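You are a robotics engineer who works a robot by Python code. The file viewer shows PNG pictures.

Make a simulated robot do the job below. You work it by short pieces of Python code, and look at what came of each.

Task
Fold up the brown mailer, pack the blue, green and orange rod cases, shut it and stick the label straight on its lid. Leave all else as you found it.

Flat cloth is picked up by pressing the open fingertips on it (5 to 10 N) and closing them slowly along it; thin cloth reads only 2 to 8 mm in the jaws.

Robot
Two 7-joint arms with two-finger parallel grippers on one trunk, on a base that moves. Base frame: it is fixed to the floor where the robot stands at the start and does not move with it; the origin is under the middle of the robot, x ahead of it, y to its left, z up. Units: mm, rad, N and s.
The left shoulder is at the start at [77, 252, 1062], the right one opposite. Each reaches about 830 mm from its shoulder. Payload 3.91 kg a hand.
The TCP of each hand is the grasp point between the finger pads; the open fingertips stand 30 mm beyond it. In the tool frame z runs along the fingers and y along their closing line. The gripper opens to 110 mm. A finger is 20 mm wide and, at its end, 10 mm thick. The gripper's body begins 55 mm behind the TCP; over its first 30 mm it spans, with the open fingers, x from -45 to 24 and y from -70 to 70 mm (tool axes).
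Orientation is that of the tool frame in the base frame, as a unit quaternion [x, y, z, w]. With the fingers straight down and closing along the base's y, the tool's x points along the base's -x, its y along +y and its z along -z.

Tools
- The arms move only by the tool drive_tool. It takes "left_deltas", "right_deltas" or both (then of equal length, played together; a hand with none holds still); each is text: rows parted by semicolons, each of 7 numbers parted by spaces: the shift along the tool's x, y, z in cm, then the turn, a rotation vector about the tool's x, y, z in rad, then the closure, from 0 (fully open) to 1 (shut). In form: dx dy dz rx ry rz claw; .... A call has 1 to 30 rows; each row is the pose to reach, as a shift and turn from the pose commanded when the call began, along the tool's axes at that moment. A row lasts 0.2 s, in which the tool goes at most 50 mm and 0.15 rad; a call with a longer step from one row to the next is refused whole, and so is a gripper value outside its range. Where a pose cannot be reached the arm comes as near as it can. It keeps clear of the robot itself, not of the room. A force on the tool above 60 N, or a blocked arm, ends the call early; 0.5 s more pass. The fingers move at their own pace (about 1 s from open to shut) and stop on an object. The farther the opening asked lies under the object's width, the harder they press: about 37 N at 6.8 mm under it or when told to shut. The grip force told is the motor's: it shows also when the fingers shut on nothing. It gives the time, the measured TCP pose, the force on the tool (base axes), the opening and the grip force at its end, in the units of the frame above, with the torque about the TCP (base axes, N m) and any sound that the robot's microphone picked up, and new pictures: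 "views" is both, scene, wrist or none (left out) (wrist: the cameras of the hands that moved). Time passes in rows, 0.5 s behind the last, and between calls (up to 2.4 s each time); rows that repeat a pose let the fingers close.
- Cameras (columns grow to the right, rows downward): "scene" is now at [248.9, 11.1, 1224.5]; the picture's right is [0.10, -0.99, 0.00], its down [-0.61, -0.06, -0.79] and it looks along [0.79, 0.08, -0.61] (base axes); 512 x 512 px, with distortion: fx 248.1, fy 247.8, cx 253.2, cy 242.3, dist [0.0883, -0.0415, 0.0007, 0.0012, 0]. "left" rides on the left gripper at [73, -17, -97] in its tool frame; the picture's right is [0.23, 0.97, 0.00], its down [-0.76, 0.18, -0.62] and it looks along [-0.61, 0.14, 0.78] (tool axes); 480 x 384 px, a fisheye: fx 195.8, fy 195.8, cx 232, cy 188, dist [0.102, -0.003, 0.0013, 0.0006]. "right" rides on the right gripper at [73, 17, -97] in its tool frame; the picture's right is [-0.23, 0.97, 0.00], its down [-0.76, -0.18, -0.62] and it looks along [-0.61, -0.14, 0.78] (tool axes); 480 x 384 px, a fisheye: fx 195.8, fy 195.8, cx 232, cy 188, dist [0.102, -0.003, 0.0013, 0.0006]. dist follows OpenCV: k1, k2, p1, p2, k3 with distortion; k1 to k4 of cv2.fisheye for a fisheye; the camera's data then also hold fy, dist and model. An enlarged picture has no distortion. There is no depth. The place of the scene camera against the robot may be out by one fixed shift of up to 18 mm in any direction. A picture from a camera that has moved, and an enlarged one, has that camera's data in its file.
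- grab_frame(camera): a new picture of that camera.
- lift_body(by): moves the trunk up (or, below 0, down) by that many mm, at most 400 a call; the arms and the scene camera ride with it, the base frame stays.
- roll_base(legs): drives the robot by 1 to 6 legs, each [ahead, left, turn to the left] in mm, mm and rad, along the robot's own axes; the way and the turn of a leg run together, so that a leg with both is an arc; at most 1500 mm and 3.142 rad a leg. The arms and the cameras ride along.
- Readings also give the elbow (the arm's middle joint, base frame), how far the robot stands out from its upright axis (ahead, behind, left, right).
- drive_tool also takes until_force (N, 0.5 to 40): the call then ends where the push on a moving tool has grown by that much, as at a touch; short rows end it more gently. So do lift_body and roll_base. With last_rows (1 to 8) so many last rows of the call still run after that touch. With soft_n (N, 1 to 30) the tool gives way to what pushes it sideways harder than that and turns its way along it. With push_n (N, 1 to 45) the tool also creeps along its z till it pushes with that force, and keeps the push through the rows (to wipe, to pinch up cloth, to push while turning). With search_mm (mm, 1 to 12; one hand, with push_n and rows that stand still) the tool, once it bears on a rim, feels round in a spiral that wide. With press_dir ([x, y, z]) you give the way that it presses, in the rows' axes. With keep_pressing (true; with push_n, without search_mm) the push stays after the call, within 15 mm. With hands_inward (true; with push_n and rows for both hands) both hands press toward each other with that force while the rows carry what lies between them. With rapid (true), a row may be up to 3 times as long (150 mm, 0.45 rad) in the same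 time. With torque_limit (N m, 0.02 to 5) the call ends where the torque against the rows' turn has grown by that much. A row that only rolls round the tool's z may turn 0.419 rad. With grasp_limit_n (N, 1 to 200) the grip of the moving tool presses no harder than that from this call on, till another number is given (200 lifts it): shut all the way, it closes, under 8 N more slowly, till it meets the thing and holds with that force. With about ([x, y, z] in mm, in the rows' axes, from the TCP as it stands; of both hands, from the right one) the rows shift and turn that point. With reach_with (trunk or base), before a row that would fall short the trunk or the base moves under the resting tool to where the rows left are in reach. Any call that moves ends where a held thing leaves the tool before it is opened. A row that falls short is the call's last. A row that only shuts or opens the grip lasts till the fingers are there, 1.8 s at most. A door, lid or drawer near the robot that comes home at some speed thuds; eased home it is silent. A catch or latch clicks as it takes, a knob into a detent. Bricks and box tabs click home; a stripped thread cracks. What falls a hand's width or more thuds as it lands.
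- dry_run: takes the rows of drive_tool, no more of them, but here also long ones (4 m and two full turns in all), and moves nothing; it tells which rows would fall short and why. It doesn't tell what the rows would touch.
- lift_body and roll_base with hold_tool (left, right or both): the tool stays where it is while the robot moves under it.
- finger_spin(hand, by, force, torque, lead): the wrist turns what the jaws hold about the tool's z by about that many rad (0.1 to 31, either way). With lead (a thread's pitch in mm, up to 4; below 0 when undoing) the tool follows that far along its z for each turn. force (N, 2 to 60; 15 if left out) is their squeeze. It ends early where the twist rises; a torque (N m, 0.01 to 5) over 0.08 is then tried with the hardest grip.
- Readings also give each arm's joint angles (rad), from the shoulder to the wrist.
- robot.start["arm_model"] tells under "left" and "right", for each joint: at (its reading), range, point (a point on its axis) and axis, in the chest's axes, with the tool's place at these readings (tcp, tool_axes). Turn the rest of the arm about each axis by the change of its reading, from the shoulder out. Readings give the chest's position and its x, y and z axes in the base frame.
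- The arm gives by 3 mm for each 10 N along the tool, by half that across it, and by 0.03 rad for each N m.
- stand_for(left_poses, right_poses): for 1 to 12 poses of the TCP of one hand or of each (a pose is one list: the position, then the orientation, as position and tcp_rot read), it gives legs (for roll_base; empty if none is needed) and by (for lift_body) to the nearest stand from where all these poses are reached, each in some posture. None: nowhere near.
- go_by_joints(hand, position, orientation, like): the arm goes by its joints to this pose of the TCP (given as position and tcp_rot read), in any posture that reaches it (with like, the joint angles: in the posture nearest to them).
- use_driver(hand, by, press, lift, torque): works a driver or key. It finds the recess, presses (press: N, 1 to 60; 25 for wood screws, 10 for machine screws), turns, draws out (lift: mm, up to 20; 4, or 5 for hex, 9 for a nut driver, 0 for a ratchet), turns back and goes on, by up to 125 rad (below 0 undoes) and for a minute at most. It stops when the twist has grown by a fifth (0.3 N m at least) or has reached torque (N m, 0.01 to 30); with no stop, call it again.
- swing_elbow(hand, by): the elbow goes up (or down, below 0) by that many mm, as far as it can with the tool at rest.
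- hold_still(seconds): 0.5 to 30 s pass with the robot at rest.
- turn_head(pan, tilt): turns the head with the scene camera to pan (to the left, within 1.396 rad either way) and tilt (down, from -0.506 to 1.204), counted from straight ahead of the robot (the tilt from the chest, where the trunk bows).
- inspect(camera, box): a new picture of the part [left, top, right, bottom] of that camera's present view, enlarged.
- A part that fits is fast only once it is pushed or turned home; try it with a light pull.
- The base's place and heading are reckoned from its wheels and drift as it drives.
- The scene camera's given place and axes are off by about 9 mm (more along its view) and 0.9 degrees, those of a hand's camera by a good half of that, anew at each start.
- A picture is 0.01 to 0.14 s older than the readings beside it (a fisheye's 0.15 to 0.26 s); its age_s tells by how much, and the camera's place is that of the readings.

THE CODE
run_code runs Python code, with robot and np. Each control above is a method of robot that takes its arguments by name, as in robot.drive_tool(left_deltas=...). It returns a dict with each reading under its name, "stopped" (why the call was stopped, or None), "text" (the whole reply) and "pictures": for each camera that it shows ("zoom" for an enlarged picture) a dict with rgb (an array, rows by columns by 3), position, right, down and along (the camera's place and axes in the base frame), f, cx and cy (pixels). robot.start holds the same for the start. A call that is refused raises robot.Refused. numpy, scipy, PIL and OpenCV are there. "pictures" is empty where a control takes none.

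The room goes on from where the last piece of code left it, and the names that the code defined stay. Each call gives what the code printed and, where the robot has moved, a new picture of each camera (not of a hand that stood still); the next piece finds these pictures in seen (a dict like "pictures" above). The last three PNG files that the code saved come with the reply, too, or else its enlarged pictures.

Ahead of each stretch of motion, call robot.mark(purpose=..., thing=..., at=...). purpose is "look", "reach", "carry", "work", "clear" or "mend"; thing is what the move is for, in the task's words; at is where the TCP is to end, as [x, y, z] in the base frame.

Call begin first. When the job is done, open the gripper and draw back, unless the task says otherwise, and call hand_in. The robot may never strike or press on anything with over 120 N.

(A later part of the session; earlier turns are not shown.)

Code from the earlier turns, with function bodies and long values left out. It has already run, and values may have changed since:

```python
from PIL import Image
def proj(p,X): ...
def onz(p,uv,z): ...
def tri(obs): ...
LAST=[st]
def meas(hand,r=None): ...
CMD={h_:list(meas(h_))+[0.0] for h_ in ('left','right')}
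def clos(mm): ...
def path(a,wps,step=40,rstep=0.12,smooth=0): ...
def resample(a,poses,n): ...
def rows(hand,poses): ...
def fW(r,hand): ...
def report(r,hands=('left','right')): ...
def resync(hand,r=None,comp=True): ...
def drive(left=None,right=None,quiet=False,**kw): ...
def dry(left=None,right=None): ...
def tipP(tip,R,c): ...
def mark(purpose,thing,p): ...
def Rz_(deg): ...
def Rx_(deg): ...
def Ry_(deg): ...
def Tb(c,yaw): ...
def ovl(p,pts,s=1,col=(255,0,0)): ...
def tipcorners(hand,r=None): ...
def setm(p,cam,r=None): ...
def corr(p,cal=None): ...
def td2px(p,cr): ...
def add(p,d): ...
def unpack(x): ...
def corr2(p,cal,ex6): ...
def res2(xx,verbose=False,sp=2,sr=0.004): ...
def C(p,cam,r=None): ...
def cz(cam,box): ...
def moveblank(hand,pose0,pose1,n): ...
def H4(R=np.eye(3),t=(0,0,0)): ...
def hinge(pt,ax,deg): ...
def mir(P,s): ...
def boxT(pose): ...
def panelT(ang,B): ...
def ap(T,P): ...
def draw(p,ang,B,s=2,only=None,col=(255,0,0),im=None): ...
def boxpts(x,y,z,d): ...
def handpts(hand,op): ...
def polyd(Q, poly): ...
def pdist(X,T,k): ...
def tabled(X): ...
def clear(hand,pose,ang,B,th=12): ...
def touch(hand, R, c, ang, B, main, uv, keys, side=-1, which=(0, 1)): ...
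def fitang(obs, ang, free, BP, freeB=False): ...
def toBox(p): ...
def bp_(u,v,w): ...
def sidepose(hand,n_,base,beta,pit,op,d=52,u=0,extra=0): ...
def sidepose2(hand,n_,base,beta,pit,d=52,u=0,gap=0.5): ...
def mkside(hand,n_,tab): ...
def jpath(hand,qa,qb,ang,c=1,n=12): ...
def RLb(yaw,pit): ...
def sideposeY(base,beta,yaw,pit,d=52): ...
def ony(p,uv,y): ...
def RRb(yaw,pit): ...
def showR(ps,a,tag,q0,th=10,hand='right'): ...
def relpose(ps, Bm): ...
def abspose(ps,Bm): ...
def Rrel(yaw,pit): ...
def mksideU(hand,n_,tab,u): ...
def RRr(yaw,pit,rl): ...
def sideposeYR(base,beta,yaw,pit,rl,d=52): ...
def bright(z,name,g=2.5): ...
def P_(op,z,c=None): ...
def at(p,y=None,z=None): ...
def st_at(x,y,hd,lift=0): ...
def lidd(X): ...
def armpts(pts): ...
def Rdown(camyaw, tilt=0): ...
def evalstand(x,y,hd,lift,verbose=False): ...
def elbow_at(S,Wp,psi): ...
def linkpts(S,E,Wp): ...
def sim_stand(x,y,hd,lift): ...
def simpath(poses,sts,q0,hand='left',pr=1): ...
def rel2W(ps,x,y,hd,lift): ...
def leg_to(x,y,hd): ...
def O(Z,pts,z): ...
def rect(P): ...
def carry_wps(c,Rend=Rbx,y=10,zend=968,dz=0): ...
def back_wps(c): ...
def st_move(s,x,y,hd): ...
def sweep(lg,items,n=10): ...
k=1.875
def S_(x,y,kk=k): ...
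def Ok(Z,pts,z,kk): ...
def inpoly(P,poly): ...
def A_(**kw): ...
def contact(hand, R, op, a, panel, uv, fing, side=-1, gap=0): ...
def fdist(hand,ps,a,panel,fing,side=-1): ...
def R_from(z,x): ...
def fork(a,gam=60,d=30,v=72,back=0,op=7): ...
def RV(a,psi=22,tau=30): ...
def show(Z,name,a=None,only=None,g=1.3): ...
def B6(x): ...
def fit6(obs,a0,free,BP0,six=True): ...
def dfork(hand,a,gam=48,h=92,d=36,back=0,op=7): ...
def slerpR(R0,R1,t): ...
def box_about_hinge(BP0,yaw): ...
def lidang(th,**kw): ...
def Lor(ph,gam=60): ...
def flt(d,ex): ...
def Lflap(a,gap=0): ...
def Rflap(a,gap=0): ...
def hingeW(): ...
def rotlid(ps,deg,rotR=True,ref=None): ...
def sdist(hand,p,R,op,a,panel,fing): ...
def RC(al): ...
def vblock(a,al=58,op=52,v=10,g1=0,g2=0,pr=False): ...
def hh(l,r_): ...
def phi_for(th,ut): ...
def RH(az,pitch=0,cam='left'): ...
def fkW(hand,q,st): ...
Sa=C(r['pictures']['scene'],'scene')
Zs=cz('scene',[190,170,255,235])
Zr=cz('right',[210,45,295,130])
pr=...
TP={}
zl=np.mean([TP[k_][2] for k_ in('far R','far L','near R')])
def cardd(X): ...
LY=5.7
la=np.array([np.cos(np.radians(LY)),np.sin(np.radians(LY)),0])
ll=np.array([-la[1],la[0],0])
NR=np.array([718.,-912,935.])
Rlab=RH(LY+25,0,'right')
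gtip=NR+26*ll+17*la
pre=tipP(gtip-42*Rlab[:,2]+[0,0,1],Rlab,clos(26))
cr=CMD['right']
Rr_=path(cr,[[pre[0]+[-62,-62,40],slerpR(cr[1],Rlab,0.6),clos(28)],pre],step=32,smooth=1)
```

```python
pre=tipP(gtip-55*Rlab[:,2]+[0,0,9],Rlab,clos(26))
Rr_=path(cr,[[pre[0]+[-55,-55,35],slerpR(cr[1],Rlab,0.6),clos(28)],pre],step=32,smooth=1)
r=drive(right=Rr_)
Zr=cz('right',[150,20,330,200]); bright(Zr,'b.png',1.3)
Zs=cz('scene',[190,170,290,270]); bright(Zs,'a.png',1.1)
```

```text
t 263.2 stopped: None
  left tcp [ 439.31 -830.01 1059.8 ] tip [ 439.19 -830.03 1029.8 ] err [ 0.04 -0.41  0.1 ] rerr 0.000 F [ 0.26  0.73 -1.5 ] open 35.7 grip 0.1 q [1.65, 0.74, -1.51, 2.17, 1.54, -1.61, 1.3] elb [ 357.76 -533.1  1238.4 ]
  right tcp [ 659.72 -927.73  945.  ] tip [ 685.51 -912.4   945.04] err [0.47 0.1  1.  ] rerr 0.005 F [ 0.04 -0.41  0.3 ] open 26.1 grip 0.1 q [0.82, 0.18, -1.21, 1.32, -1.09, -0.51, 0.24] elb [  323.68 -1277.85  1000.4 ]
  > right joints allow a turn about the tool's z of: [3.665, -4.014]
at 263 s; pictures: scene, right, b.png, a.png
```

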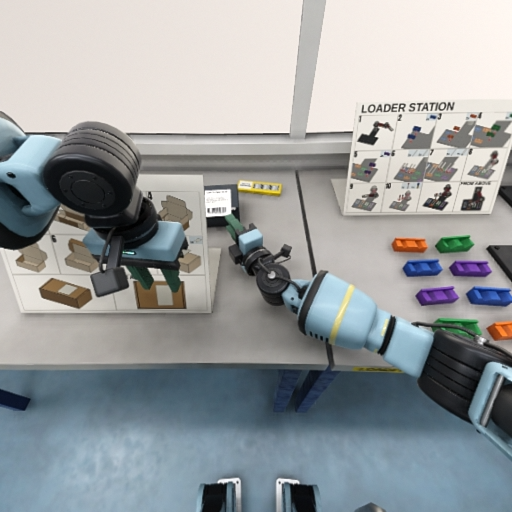

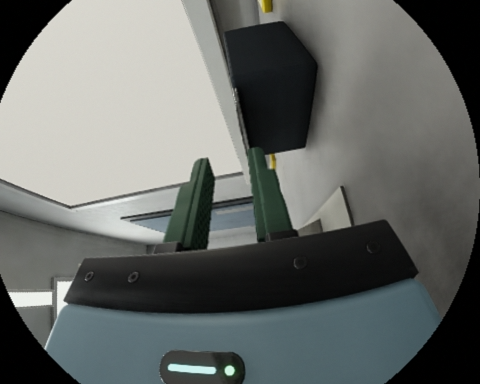

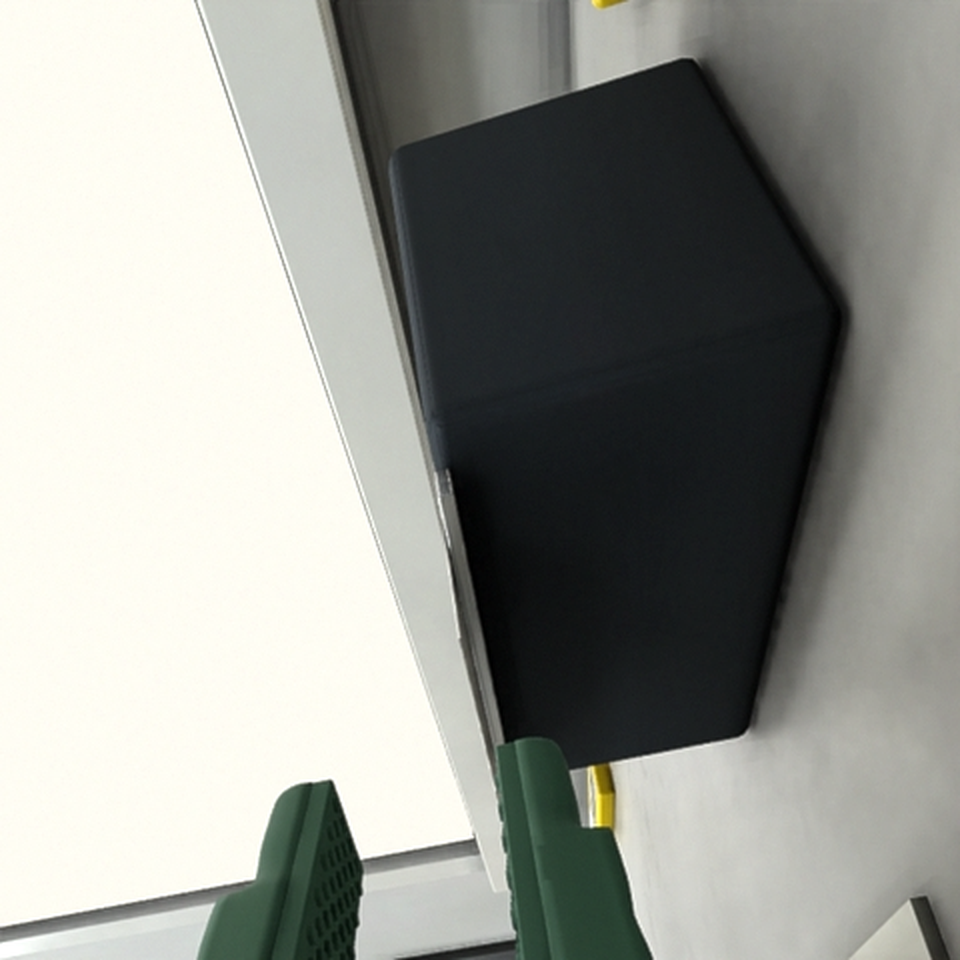

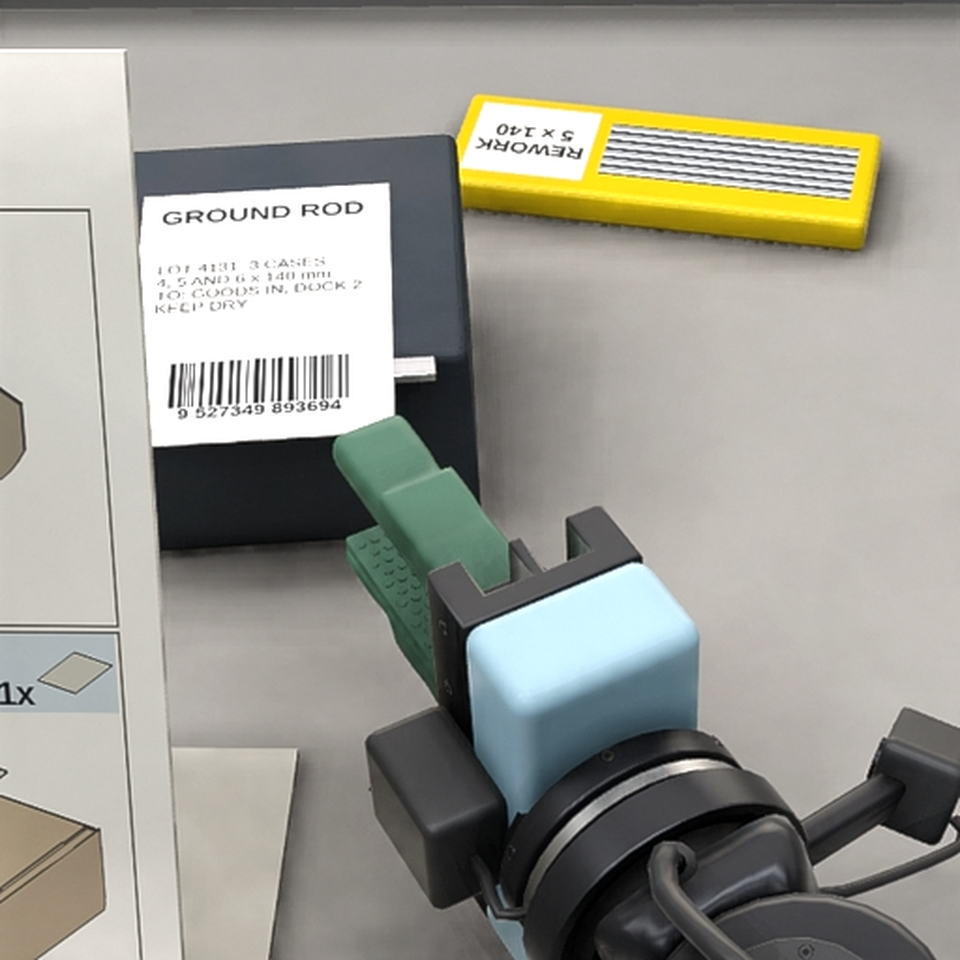

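```python
pr=C(robot.grab_frame(camera='right')['pictures']['right'],'right')
ps=C(robot.grab_frame(camera='scene')['pictures']['scene'],'scene')
print(proj(pr,[[718,-912,935],[833,-900,935],[710.5,-836,935],[685.5,-912.4,945]]))
print(proj(ps,[[718,-912,935],[833,-900,935],[710.5,-836,935],[685.5,-912.4,945]]))
Image.fromarray(pr['rgb']).resize((960,768),Image.LANCZOS).save('a.png')
Image.fromarray(ps['rgb']).resize((1024,1024),Image.LANCZOS).save('b.png')
```

```text
[[236.8  122.85]
 [226.17  55.65]
 [249.18 171.46]
 [228.57 160.7 ]]
[[231.04 215.84]
 [230.36 189.79]
 [202.76 217.44]
 [229.79 221.51]]
at 263 s; pictures: a.png, b.png
```

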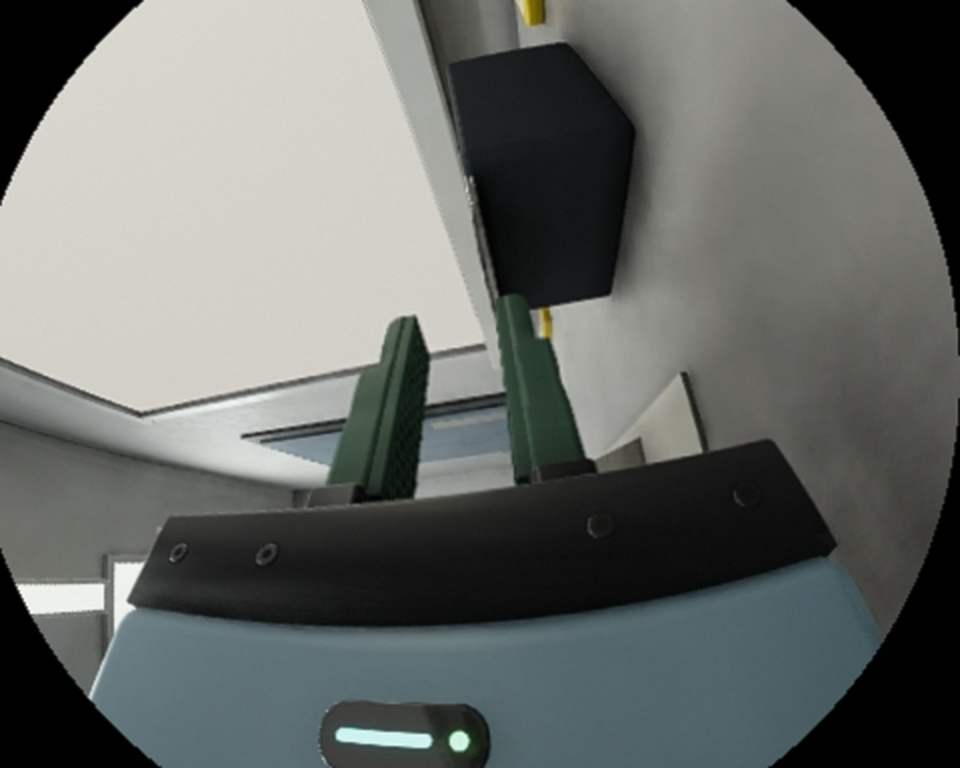

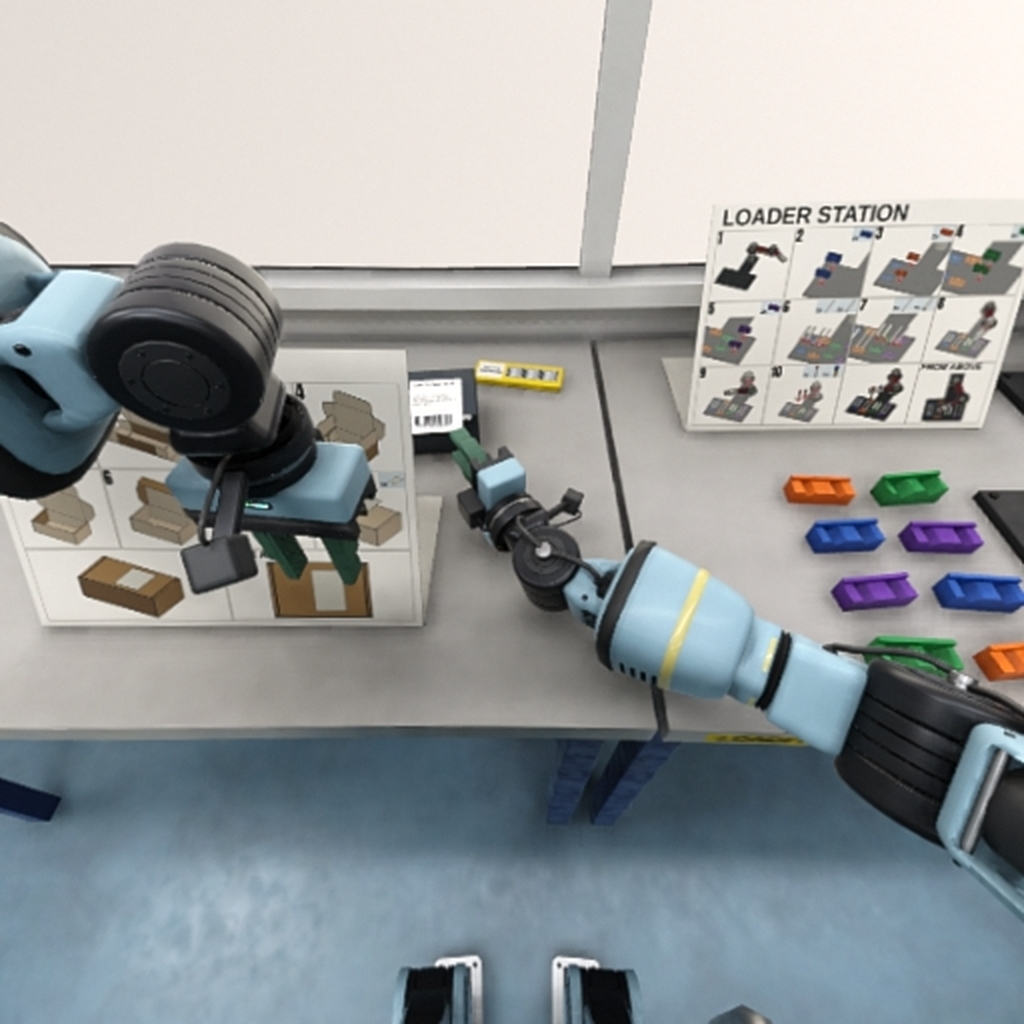

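```python
Zr=cz('right',[190,70,290,200]); print(Zr['rgb'].shape)
Image.fromarray(np.clip(Zr['rgb']*1.3,0,255).astype(np.uint8)).resize((Zr['rgb'].shape[1]*2,Zr['rgb'].shape[0]*2),Image.LANCZOS).save('a.png')
Zs=cz('scene',[190,175,260,245]); print(Zs['rgb'].shape)
bright(Zs,'b.png',1.0)
NRp=np.array([718,-912,935.])
print(la,ll)
for P in [NRp,NRp+76*la,NRp+26*ll,NRp+115*ll,NRp+115*ll+76*la]:
    print(P, proj(Zr,P)*2, proj(Zs,P)*1.875)
```

```text
(480, 480, 3)
(512, 512, 3)
[1.  0.1 0. ] [-0.1  1.   0. ]
[ 718. -912.  935.] [[451.01 433.25]] [[561.11 557.77]]
[ 793.62 -904.45  935.  ] [[395.41  39.39]] [[556.82 314.92]]
[ 715.42 -886.13  935.  ] [[486.1  576.61]] [[429.64 565.63]]
[ 706.58 -797.57  935.  ] [[557.71 869.22]] [[-23.06 592.71]]
[ 782.2  -790.02  935.  ] [[508.97 562.56]] [[ 13.04 346.11]]
at 263 s; pictures: a.png, b.png
```

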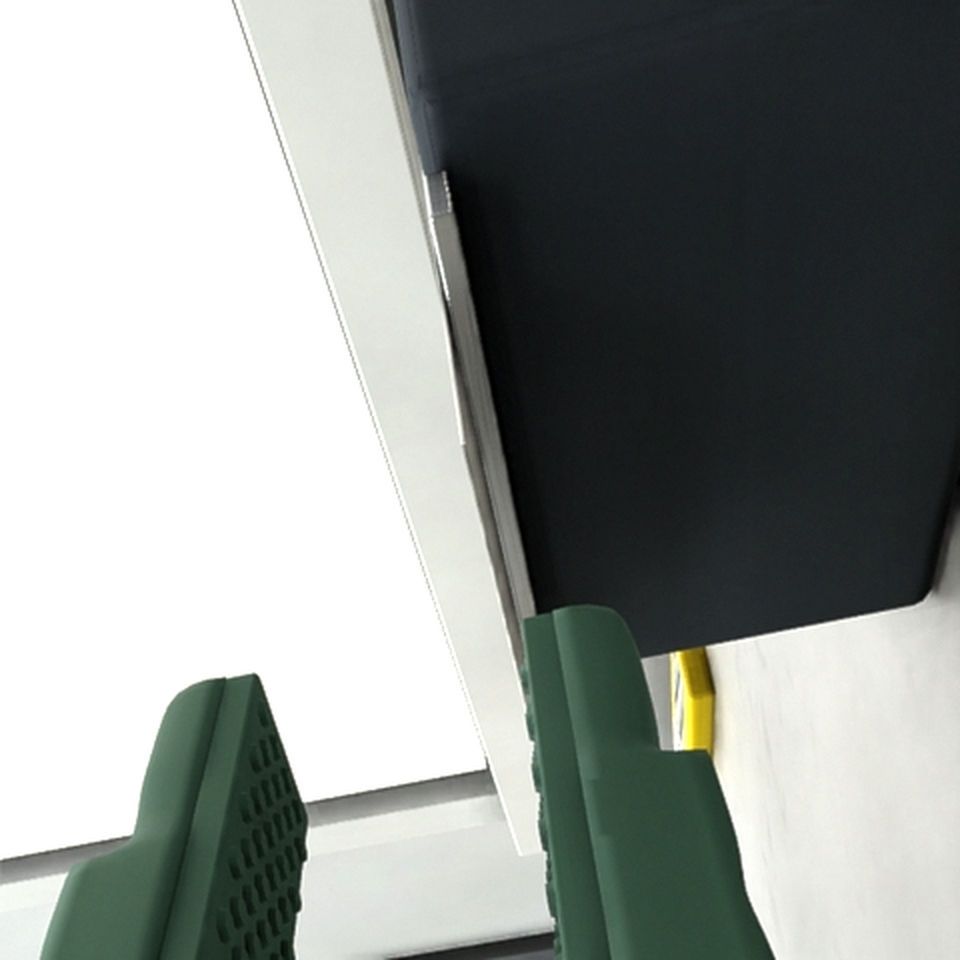

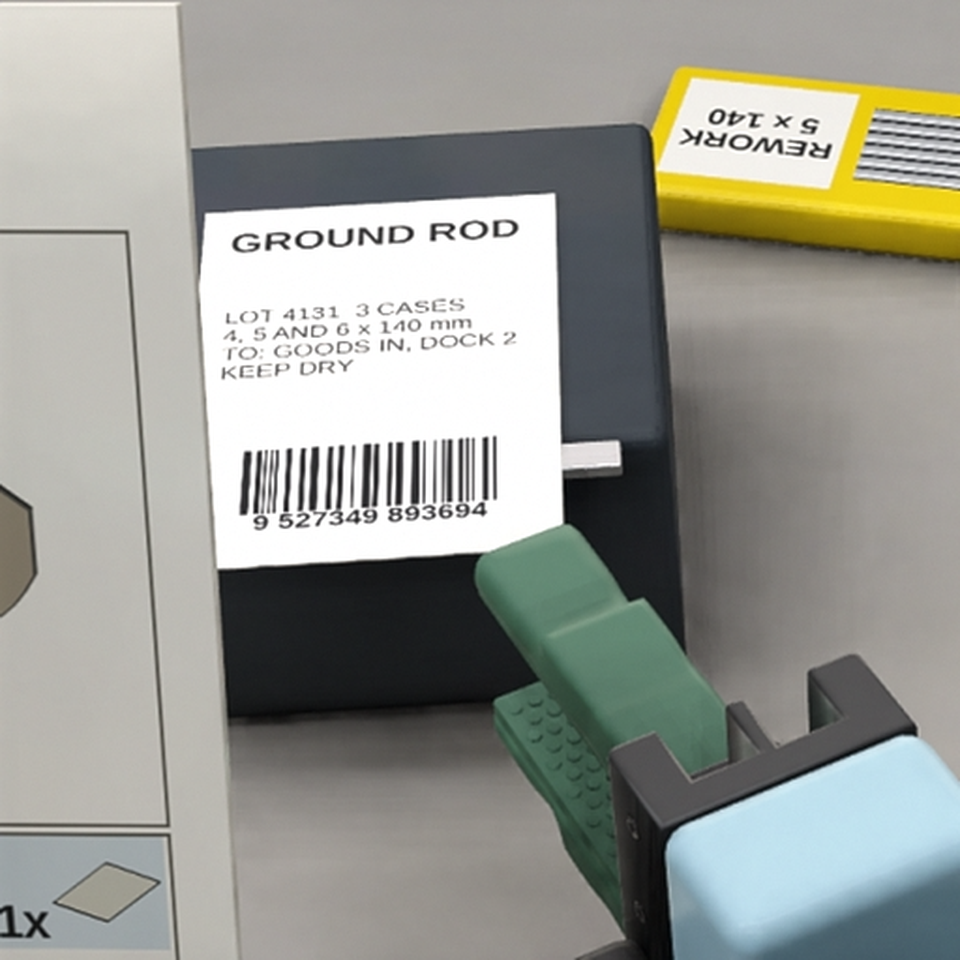

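```python
k=1.875
X,e=tri([(Zr,(464/2,443/2)),(Zs,(566/k,546/k))]); print('NR',X,e)
Xb,e=tri([(Zr,(433/2,215/2)),(Zs,(622/k,464/k))]); print('bar',Xb,e)
Xc,e=tri([(Zr,(424/2,97/2)),(Zs,(664/k,438/k))]); print('standcorner',Xc,e)
for z in (932,934):
    print(z,onz(Zs,np.array([[566,546],[555,193],[205,212],[218,568]])/k,z))
print('cam',Zr['position'])
# finger pad tips in the picture
p,R=meas('right')
for s in (-13,13):
    for xx in (-10,10):
        P=p+30*R[:,2]+s*R[:,1]+xx*R[:,0]; print(s,xx,P,proj(Zr,P)*2,proj(Zs,P)*k)
```

```text
NR [ 718.74 -911.74  935.02] [2.2, 2.2]
bar [ 744.62 -920.55  933.99] [2.2, 2.2]
standcorner [ 754.28 -928.15  932.58] [2.4, 2.4]
932 [[ 724.7  -912.14  932.  ]
 [ 839.98 -899.69  932.  ]
 [ 832.51 -822.51  932.  ]
 [ 717.46 -843.19  932.  ]]
934 [[ 722.52 -912.5   934.  ]
 [ 837.31 -900.1   934.  ]
 [ 829.87 -823.25  934.  ]
 [ 715.31 -843.84  934.  ]]
cam [  616.83 -1033.17   926.72]
-13 -10 [ 680.41 -903.87  958.09] [[302.51 792.98]] [[489.54 603.66]]
-13 10 [ 690.63 -921.06  957.99] [[250.19 637.07]] [[586.34 567.17]]
13 -10 [ 680.38 -903.74  932.09] [[530.8  750.87]] [[502.25 702.63]]
13 10 [ 690.6  -920.94  932.  ] [[498.24 586.89]] [[596.06 666.29]]
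at 263 s; pictures: none, as the robot has not moved
```

```python
NR=np.array([719.5,-912,935.5])
gtip=NR+26*ll+16.5*la
print(gtip)
mark('reach','label',gtip-30*Rlab[:,2])
a=CMD['right']
w=[tipP(gtip-33*Rlab[:,2]+[0,0,1.0],Rlab,clos(24)),tipP(gtip,Rlab,clos(20))]
P=path(a,w,step=12,smooth=1)
r=drive(right=P,until_force=6)
print(meas('right')[0]+30*meas('right')[1][:,2])
Zr=cz('right',[180,90,280,210]); bright(Zr,'a.png',1.2)
Zs=cz('scene',[190,175,260,245]); bright(Zs,'b.png',1.0)
```

```text
[ 733.34 -884.49  935.5 ]
t 266.1 stopped: None
  left tcp [ 439.18 -831.98 1059.8 ] tip [ 439.06 -831.99 1029.8 ] err [-0.09 -2.38  0.1 ] rerr 0.000 F [ 0.74  0.59 -0.2 ] open 35.7 grip 0.1 q [1.65, 0.74, -1.51, 2.17, 1.54, -1.61, 1.3] elb [ 357.76 -533.1  1238.4 ]
  right tcp [ 705.57 -899.34  935.7 ] tip [ 731.3  -883.91  935.72] err [-1.97  0.47  0.2 ] rerr 0.005 F [-0.37 -0.45 -0.2 ] open 20.2 grip 0.0 q [0.91, 0.02, -1.2, 0.98, -1.33, -0.43, 0.51] elb [  346.12 -1222.54  1020.4 ]
  > right joints allow a turn about the tool's z of: [2.443, -4.189]
[ 731.3  -883.91  935.72]
at 266 s; pictures: scene, right, a.png, b.png
```

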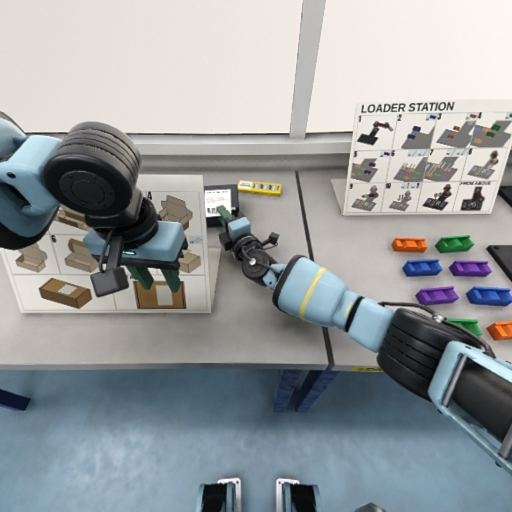

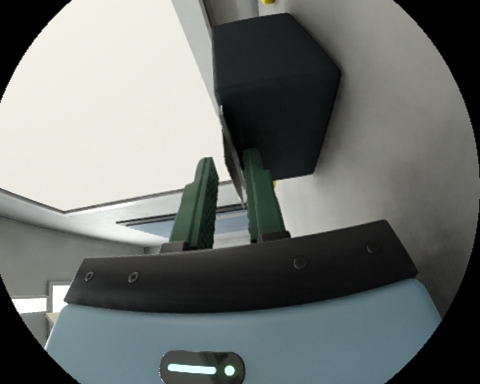

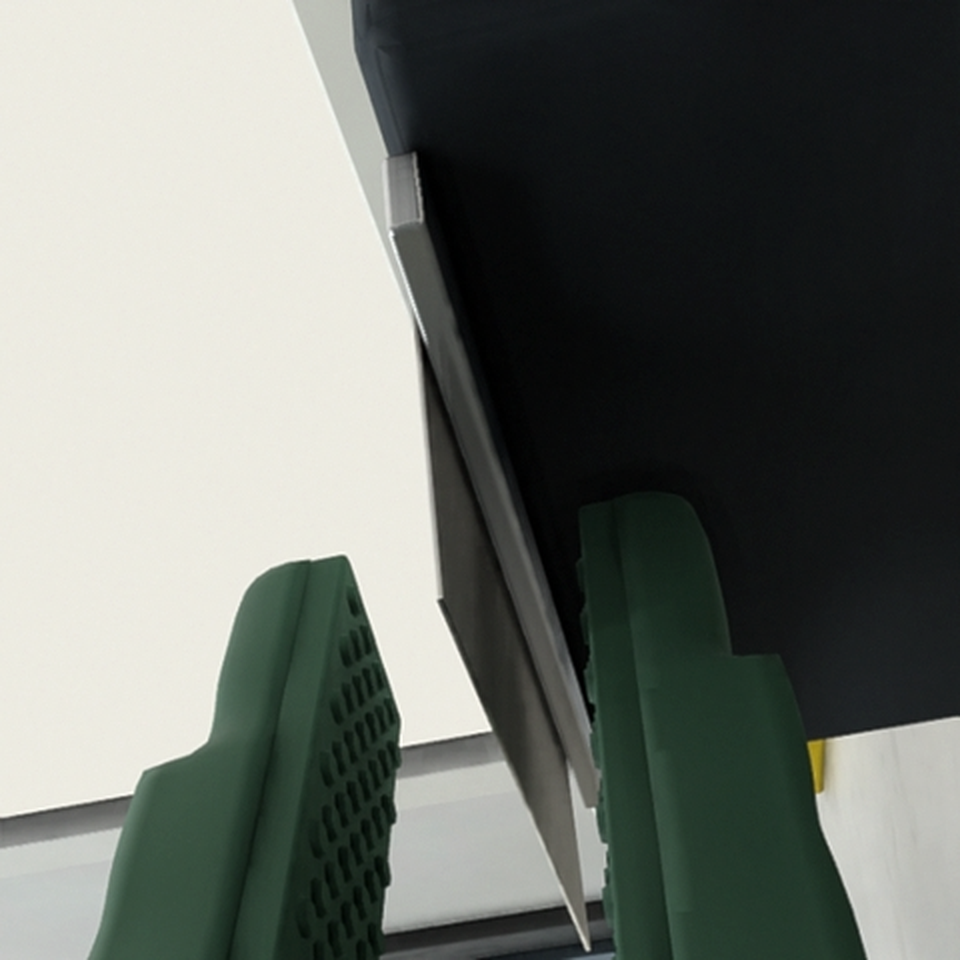

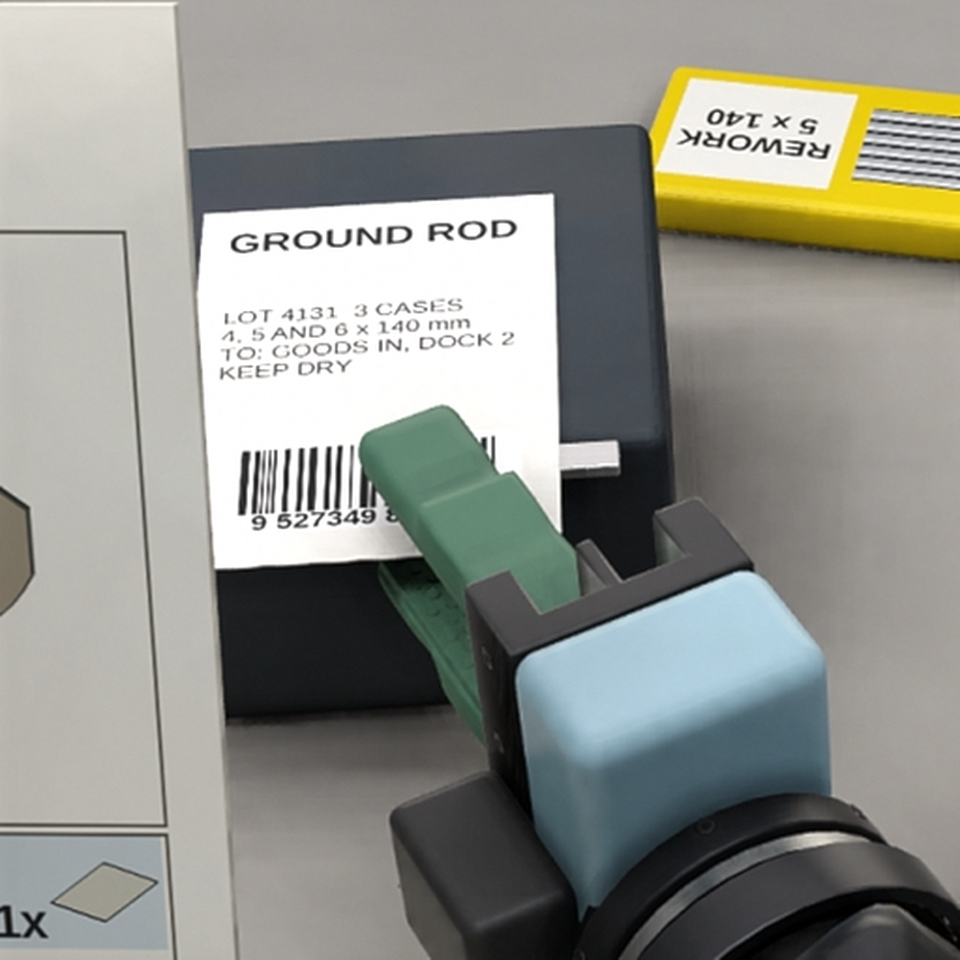

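```python
X,e=tri([(Zr,(440/2,601/2)),(Zs,(564/k,546/k))]); print('NR',X,e)
print(onz(Zr,np.array([[440,601],[588,949]])/2,935))
Xb,e=tri([(Zr,(392/2,232/2)),(Zs,(620/k,464/k))]); print('bar',Xb,e)
p,R=meas('right')
for s in (-10.1,10.1):
    for xx in (-10,10):
        P=p+30*R[:,2]+s*R[:,1]+xx*R[:,0]; print(s,xx,P,proj(Zr,P)*2,proj(Zs,P)*k, 'along label',(P-X)@la, 'bar',(Xb-P)@la)
```

```text
NR [ 717.46 -911.82  935.8 ] [2.4, 2.4]
[[ 718.1  -906.91  935.  ]
 [ 711.34 -823.84  935.  ]]
bar [ 743.96 -920.61  934.63] [2.1, 2.1]
-10.1 -10 [ 726.13 -875.31  945.79] [[396.48 696.94]] [[373.92 487.87]] along label 12.252639126575952 bar 13.241413686494775
-10.1 10 [ 736.42 -892.46  945.85] [[339.99 520.15]] [[465.82 453.74]] along label 20.785738002403697 bar 4.708314810667029
10.1 -10 [ 726.18 -875.36  925.59] [[596.39 659.82]] [[386.61 563.1 ]] along label 12.292148488194352 bar 13.201904324876372
10.1 10 [ 736.46 -892.51  925.65] [[557.12 475.97]] [[476.38 529.06]] along label 20.8252473640221 bar 4.668805449048628
at 266 s; pictures: none, as the robot has not moved
```

```python
mark('reach','label',CMD['right'][0])
a=CMD['right']
r=drive(right=[[a[0]+[0,0,-0.3],a[1],1.0]]*3)
print(r['text'])
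Zr=cz('right',[180,90,280,210]); bright(Zr,'a.png',1.2)
Zs=cz('scene',[190,175,260,245]); bright(Zs,'b.png',1.0)
p,R=meas('right'); print(p,R)
```

```text
t 267.7 stopped: None
  left tcp [ 439.3  -831.72 1059.8 ] tip [ 439.18 -831.73 1029.8 ] err [ 0.03 -2.12  0.1 ] rerr 0.002 F [-0.36 -0.77  0.4 ] open 35.7 grip 0.0 q [1.65, 0.74, -1.51, 2.17, 1.54, -1.61, 1.3] elb [ 357.76 -533.1  1238.4 ]
  right tcp [ 705.27 -899.98  935.  ] tip [ 731.   -884.55  935.02] err [-2.27 -0.18 -0.2 ] rerr 0.005 F [-0.26  0.44 -0.1 ] open 0.3 grip 33.2 q [0.91, 0.02, -1.2, 0.98, -1.33, -0.43, 0.52] elb [  346.12 -1222.54  1020.4 ]
  > right joints allow a turn about the tool's z of: [2.443, -4.189]
clock: 267.7
left_position: [376.4, -597.6, 1059.8]
left_tcp_rot: [0.223, 0.975, 0.0, -0.002]
left_force: [-0.6, -0.6, 0.4]
left_mean force: [0.01, -0.06, -0.14]
left_ft_torque: [-0.03, 0.03, 0.03]
left_opening: 35.7
left_gripper_force: 0.0
left_joint angles: [1.649, 0.745, -1.508, 2.171, 1.539, -1.613, 1.302]
left_elbow: [401.9, -289.1, 1238.4]
right_position: [603.0, -752.7, 935.0]
right_tcp_rot: [0.546, -0.449, 0.451, -0.545]
right_force: [-0.1, 0.5, -0.1]
right_mean force: [-0.26, 0.25, -0.16]
right_ft_torque: [0.02, -0.05, 0.04]
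right_opening: 0.3
right_gripper_force: 33.2
right_joint angles: [0.911, 0.016, -1.197, 0.976, -1.333, -0.426, 0.52]
right_elbow: [155.2, -933.0, 1020.4]
right joints allow a turn about the tool's z of: [2.443, -4.189]
trunk travel left (down, up): [-508.0, 6.0]
robot x, y, heading: [-3.5, -633.1, -0.329]
stands out: [643.0, 280.0, 520.0, 316.0]
chest position: [-13.7, -628.9, 1257.7]
chest axes: [[0.936, -0.3185, -0.1499], [0.3222, 0.9467, 0.0], [0.1419, -0.0483, 0.9887]]
head pan, tilt: [0.0, 0.848]
[ 705.27 -899.98  935.  ] [[ 0.51  0.    0.86]
 [-0.86 -0.    0.51]
 [ 0.   -1.    0.  ]]
at 268 s; pictures: scene, right, a.png, b.png
```

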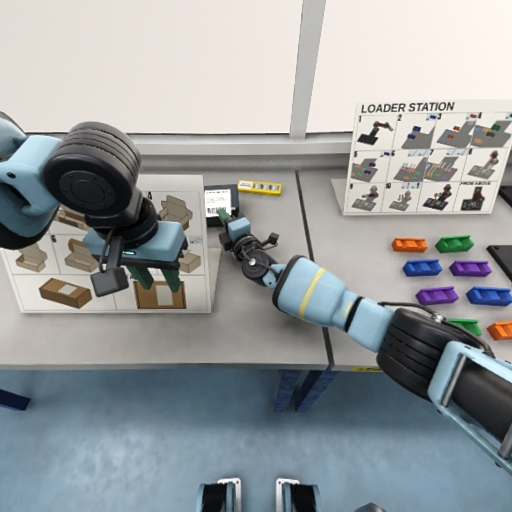

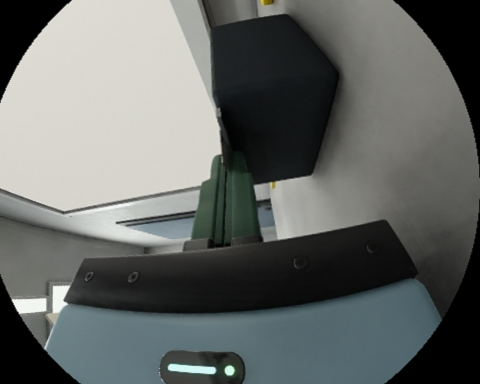

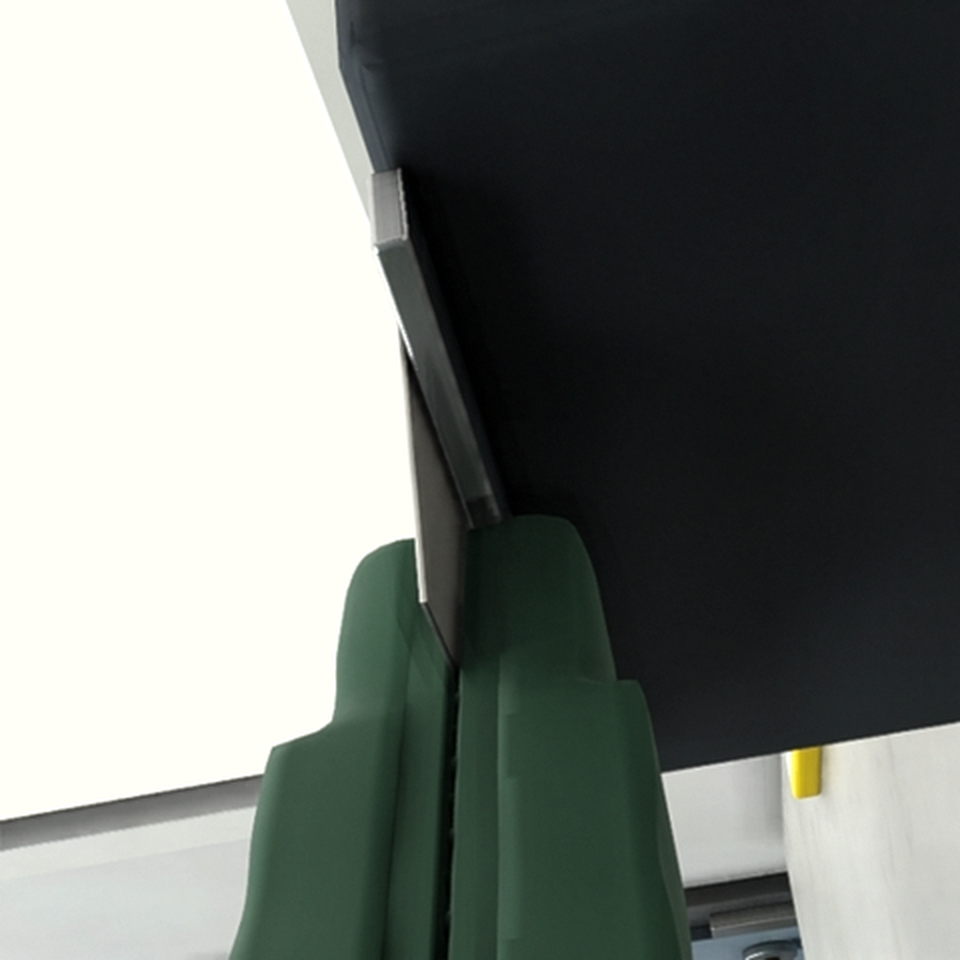

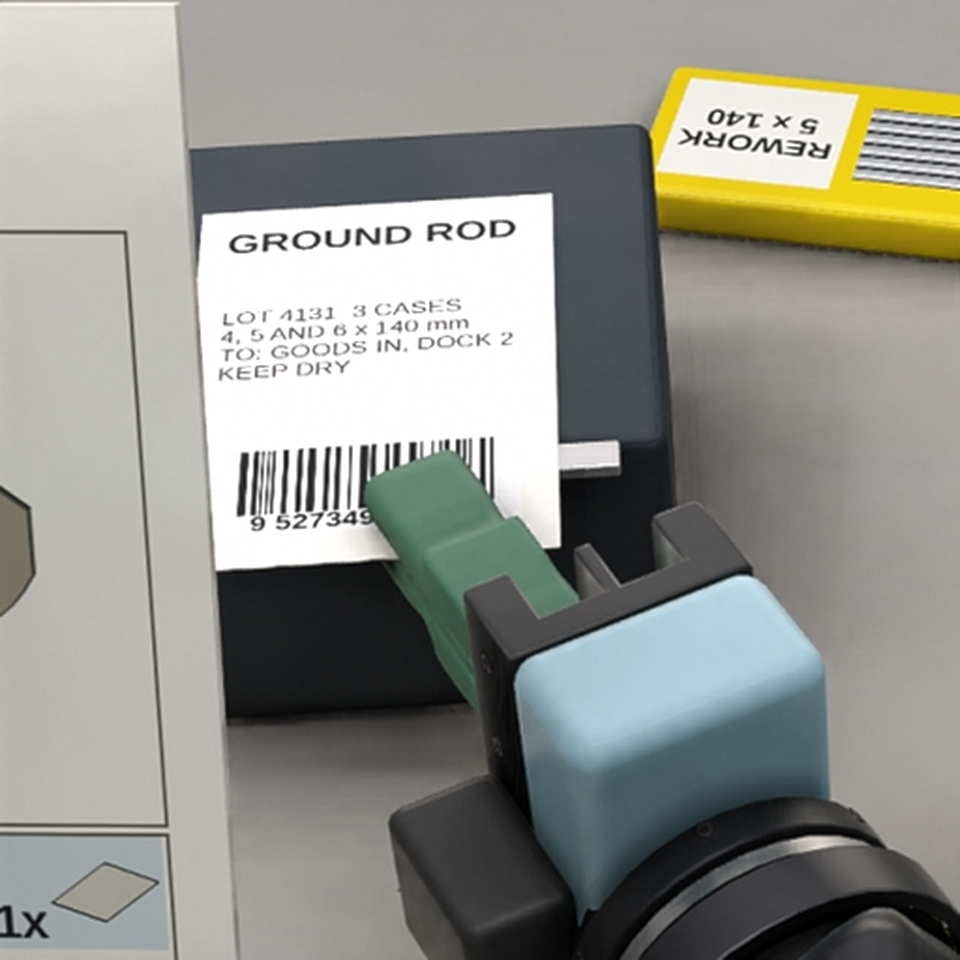

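```python
pg,Rg=meas('right')
cs=onz(Zs,np.array([[561,548],[552,193],[202,214]])/k,935.3); print(cs)
NRg=np.array([718.3,-911.9,935.3])
LABT=[Rg.T@(NRg+u*la+v*ll-pg) for u,v in ((0,0),(115,0),(115,76),(0,76))]
print(LABT)
a=CMD['right']
e=a[0]-20*la+[0,0,2.]
mark('work','label',e)
P=path(a,[[e,a[1],1.0]],step=5)
r=drive(right=P,until_force=10)
print(r.get('sound'), [l for l in r['text'].split('\n') if 'sound' in l or 'heard' in l])
Zr=cz('right',[170,30,300,200]); bright(Zr,'a.png',1.3)
Zs=cz('scene',[190,175,260,245]); bright(Zs,'b.png',1.0)
```

```text
[[ 720.48 -911.87  935.3 ]
 [ 835.51 -899.79  935.3 ]
 [ 827.39 -823.29  935.3 ]]
[array([16.92, -0.24,  5.04]), array([ 65.99,  -0.02, 109.05]), array([ -2.75,  -0.21, 141.47]), array([-51.81,  -0.43,  37.47])]
t 269.1 stopped: None
  left tcp [ 439.2  -831.75 1059.8 ] tip [ 439.08 -831.77 1029.8 ] err [-0.07 -2.15  0.1 ] rerr 0.000 F [ 0.74 -0.58  0.9 ] open 35.7 grip 0.0 q [1.65, 0.74, -1.51, 2.17, 1.54, -1.61, 1.3] elb [ 357.76 -533.1  1238.4 ]
  right tcp [ 684.52 -902.32  938.2 ] tip [ 710.28 -886.94  938.22] err [-3.12 -0.53  1.  ] rerr 0.006 F [ 0.54 -0.02 -0.3 ] open 0.3 grip 32.7 q [0.86, 0.06, -1.18, 1.1, -1.23, -0.45, 0.37] elb [  336.1  -1232.15  1008.3 ]
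  > right joints allow a turn about the tool's z of: [2.793, -4.014]
None []
at 269 s; pictures: scene, right, a.png, b.png
```

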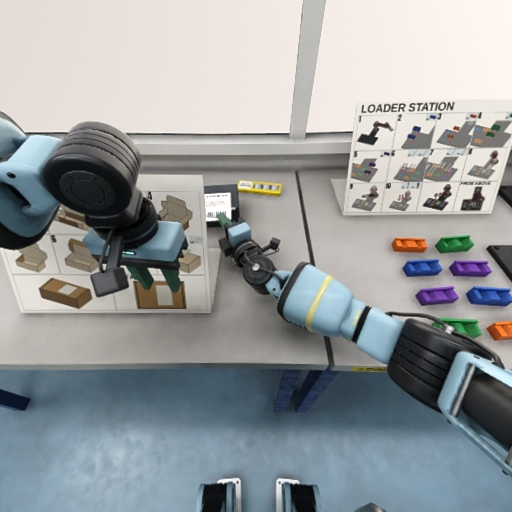

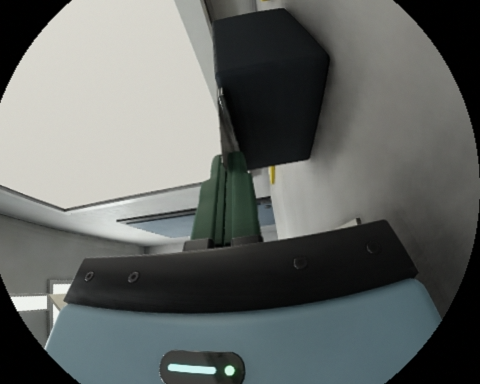

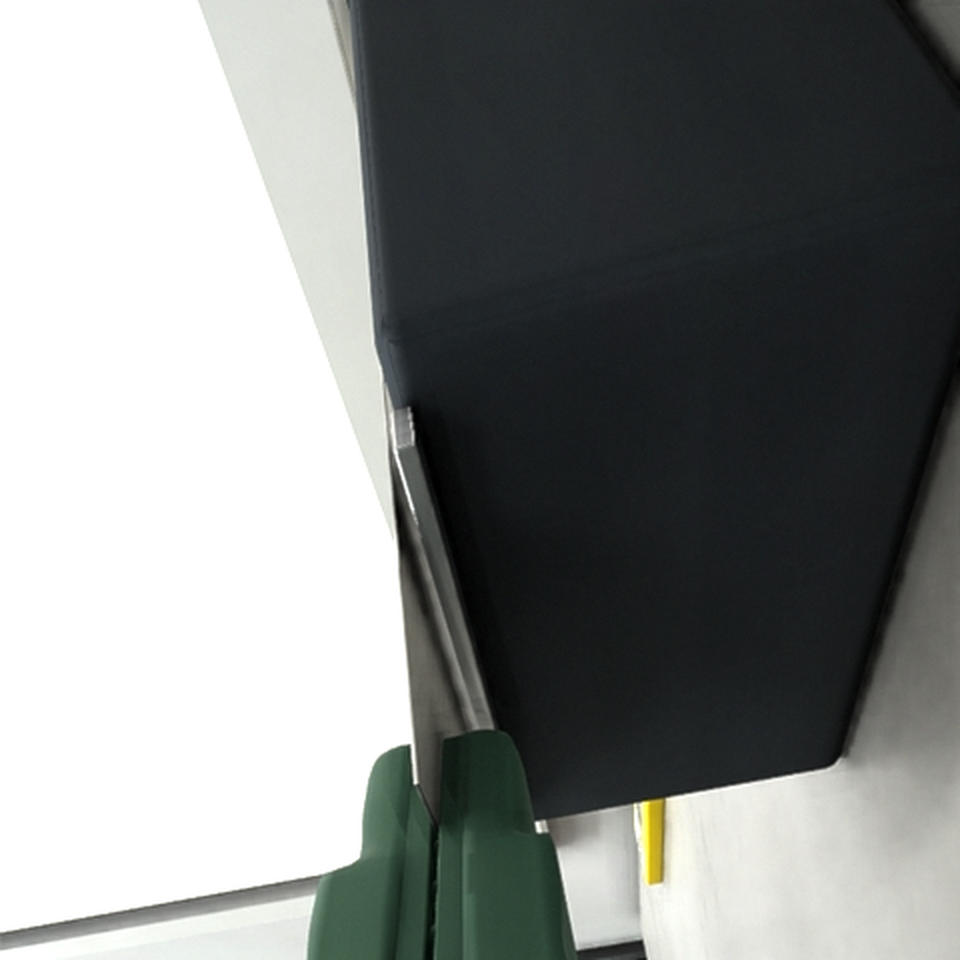

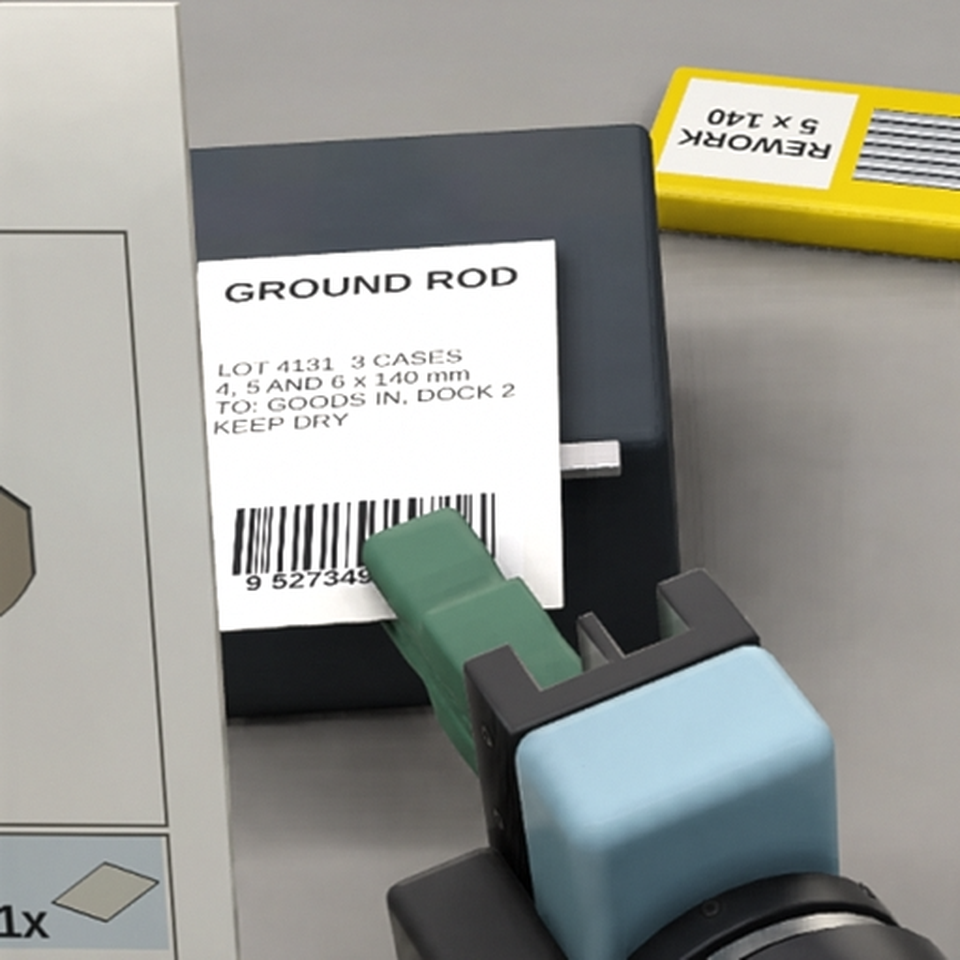

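```python
def labpts(p,R,droop=0):
    out=[]
    for u in np.linspace(0,1,7):
        for v in np.linspace(0,1,5):
            t=(1-u)*((1-v)*LABT[0]+v*LABT[3])+u*((1-v)*LABT[1]+v*LABT[2])
            out.append(p+R@t-np.array([0,0,droop*u**1.5]))
    return np.array(out)
Rtr=RH(24,8,'right')
a=CMD['right']
w=[tipP([690,-905,962],RH(30.7,1,'right'),1.0),tipP([640,-965,1000],RH(29,4,'right'),1.0),tipP([570,-1010,1025],RH(26,7,'right'),1.0),tipP([495,-1025,1030],Rtr,1.0)]
P=path(a,w,step=28,smooth=2)
st=LAST[0]
o=simpath(P,st,st['right_joint angles'],'right',pr=0)
for ps,oo in zip(P,o):
    f1,f2,bd=handpts('right',0); H=np.vstack([f1,f2,bd])@ps[1].T+ps[0]
    print((ps[0]+30*ps[1][:,2]).round(),oo[0].round(2),'err %.0f armcard %.0f hand %.0f lab %.0f %.0f'%(oo[1],oo[2],cardd(H).min(),cardd(labpts(ps[0],ps[1])).min(),cardd(labpts(ps[0],ps[1],40)).min()),'minz',H[:,2].min().round(),'elb',oo[4][3].round())
dry(right=P)
```

```text
[ 702. -896.  949.] [ 0.95  0.15 -1.34  1.23 -1.02 -0.56  0.32] err 0 armcard 126 hand 50 lab 138 138 minz 888.0 elb [  352. -1261.  1026.]
[ 690. -907.  961.] [ 0.93  0.21 -1.32  1.35 -0.92 -0.58  0.2 ] err 0 armcard 140 hand 50 lab 122 122 minz 900.0 elb [  347. -1281.  1024.]
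[ 677. -920.  971.] [ 0.9   0.26 -1.29  1.47 -0.83 -0.61  0.07] err 0 armcard 155 hand 51 lab 107 107 minz 912.0 elb [  339. -1299.  1019.]
[ 665. -935.  981.] [ 0.86  0.31 -1.24  1.58 -0.74 -0.63 -0.05] err 0 armcard 174 hand 59 lab 91 91 minz 923.0 elb [  330. -1316.  1014.]
[ 652. -950.  990.] [ 0.82  0.36 -1.2   1.68 -0.67 -0.65 -0.15] err 0 armcard 193 hand 73 lab 78 78 minz 933.0 elb [  319. -1332.  1010.]
[ 638. -964.  999.] [ 0.78  0.4  -1.16  1.78 -0.6  -0.69 -0.25] err 0 armcard 212 hand 87 lab 68 68 minz 943.0 elb [  308. -1346.  1006.]
[ 622. -976. 1006.] [ 0.74  0.43 -1.13  1.87 -0.55 -0.73 -0.32] err 0 armcard 230 hand 98 lab 62 62 minz 951.0 elb [  295. -1357.  1001.]
[ 605. -987. 1012.] [ 0.69  0.46 -1.09  1.96 -0.52 -0.77 -0.39] err 0 armcard 249 hand 101 lab 61 61 minz 959.0 elb [  281. -1366.   995.]
[ 587. -998. 1018.] [ 0.63  0.48 -1.06  2.05 -0.49 -0.82 -0.46] err 0 armcard 267 hand 107 lab 67 67 minz 966.0 elb [  266. -1374.   989.]
[  567. -1008.  1023.] [ 0.57  0.49 -1.02  2.13 -0.48 -0.86 -0.52] err 0 armcard 286 hand 116 lab 75 76 minz 972.0 elb [  249. -1379.   982.]
[  545. -1015.  1026.] [ 0.48  0.49 -0.98  2.21 -0.49 -0.89 -0.58] err 0 armcard 304 hand 125 lab 82 82 minz 976.0 elb [  226. -1380.   972.]
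[  520. -1020.  1028.] [ 0.38  0.48 -0.94  2.29 -0.52 -0.92 -0.65] err 0 armcard 323 hand 135 lab 88 88 minz 978.0 elb [  199. -1377.   961.]
[  495. -1025.  1030.] [ 0.28  0.47 -0.91  2.36 -0.56 -0.93 -0.71] err 0 armcard 342 hand 148 lab 94 94 minz 980.0 elb [  169. -1373.   951.]
DRY: every row is in reach
at 269 s; pictures: scene
```

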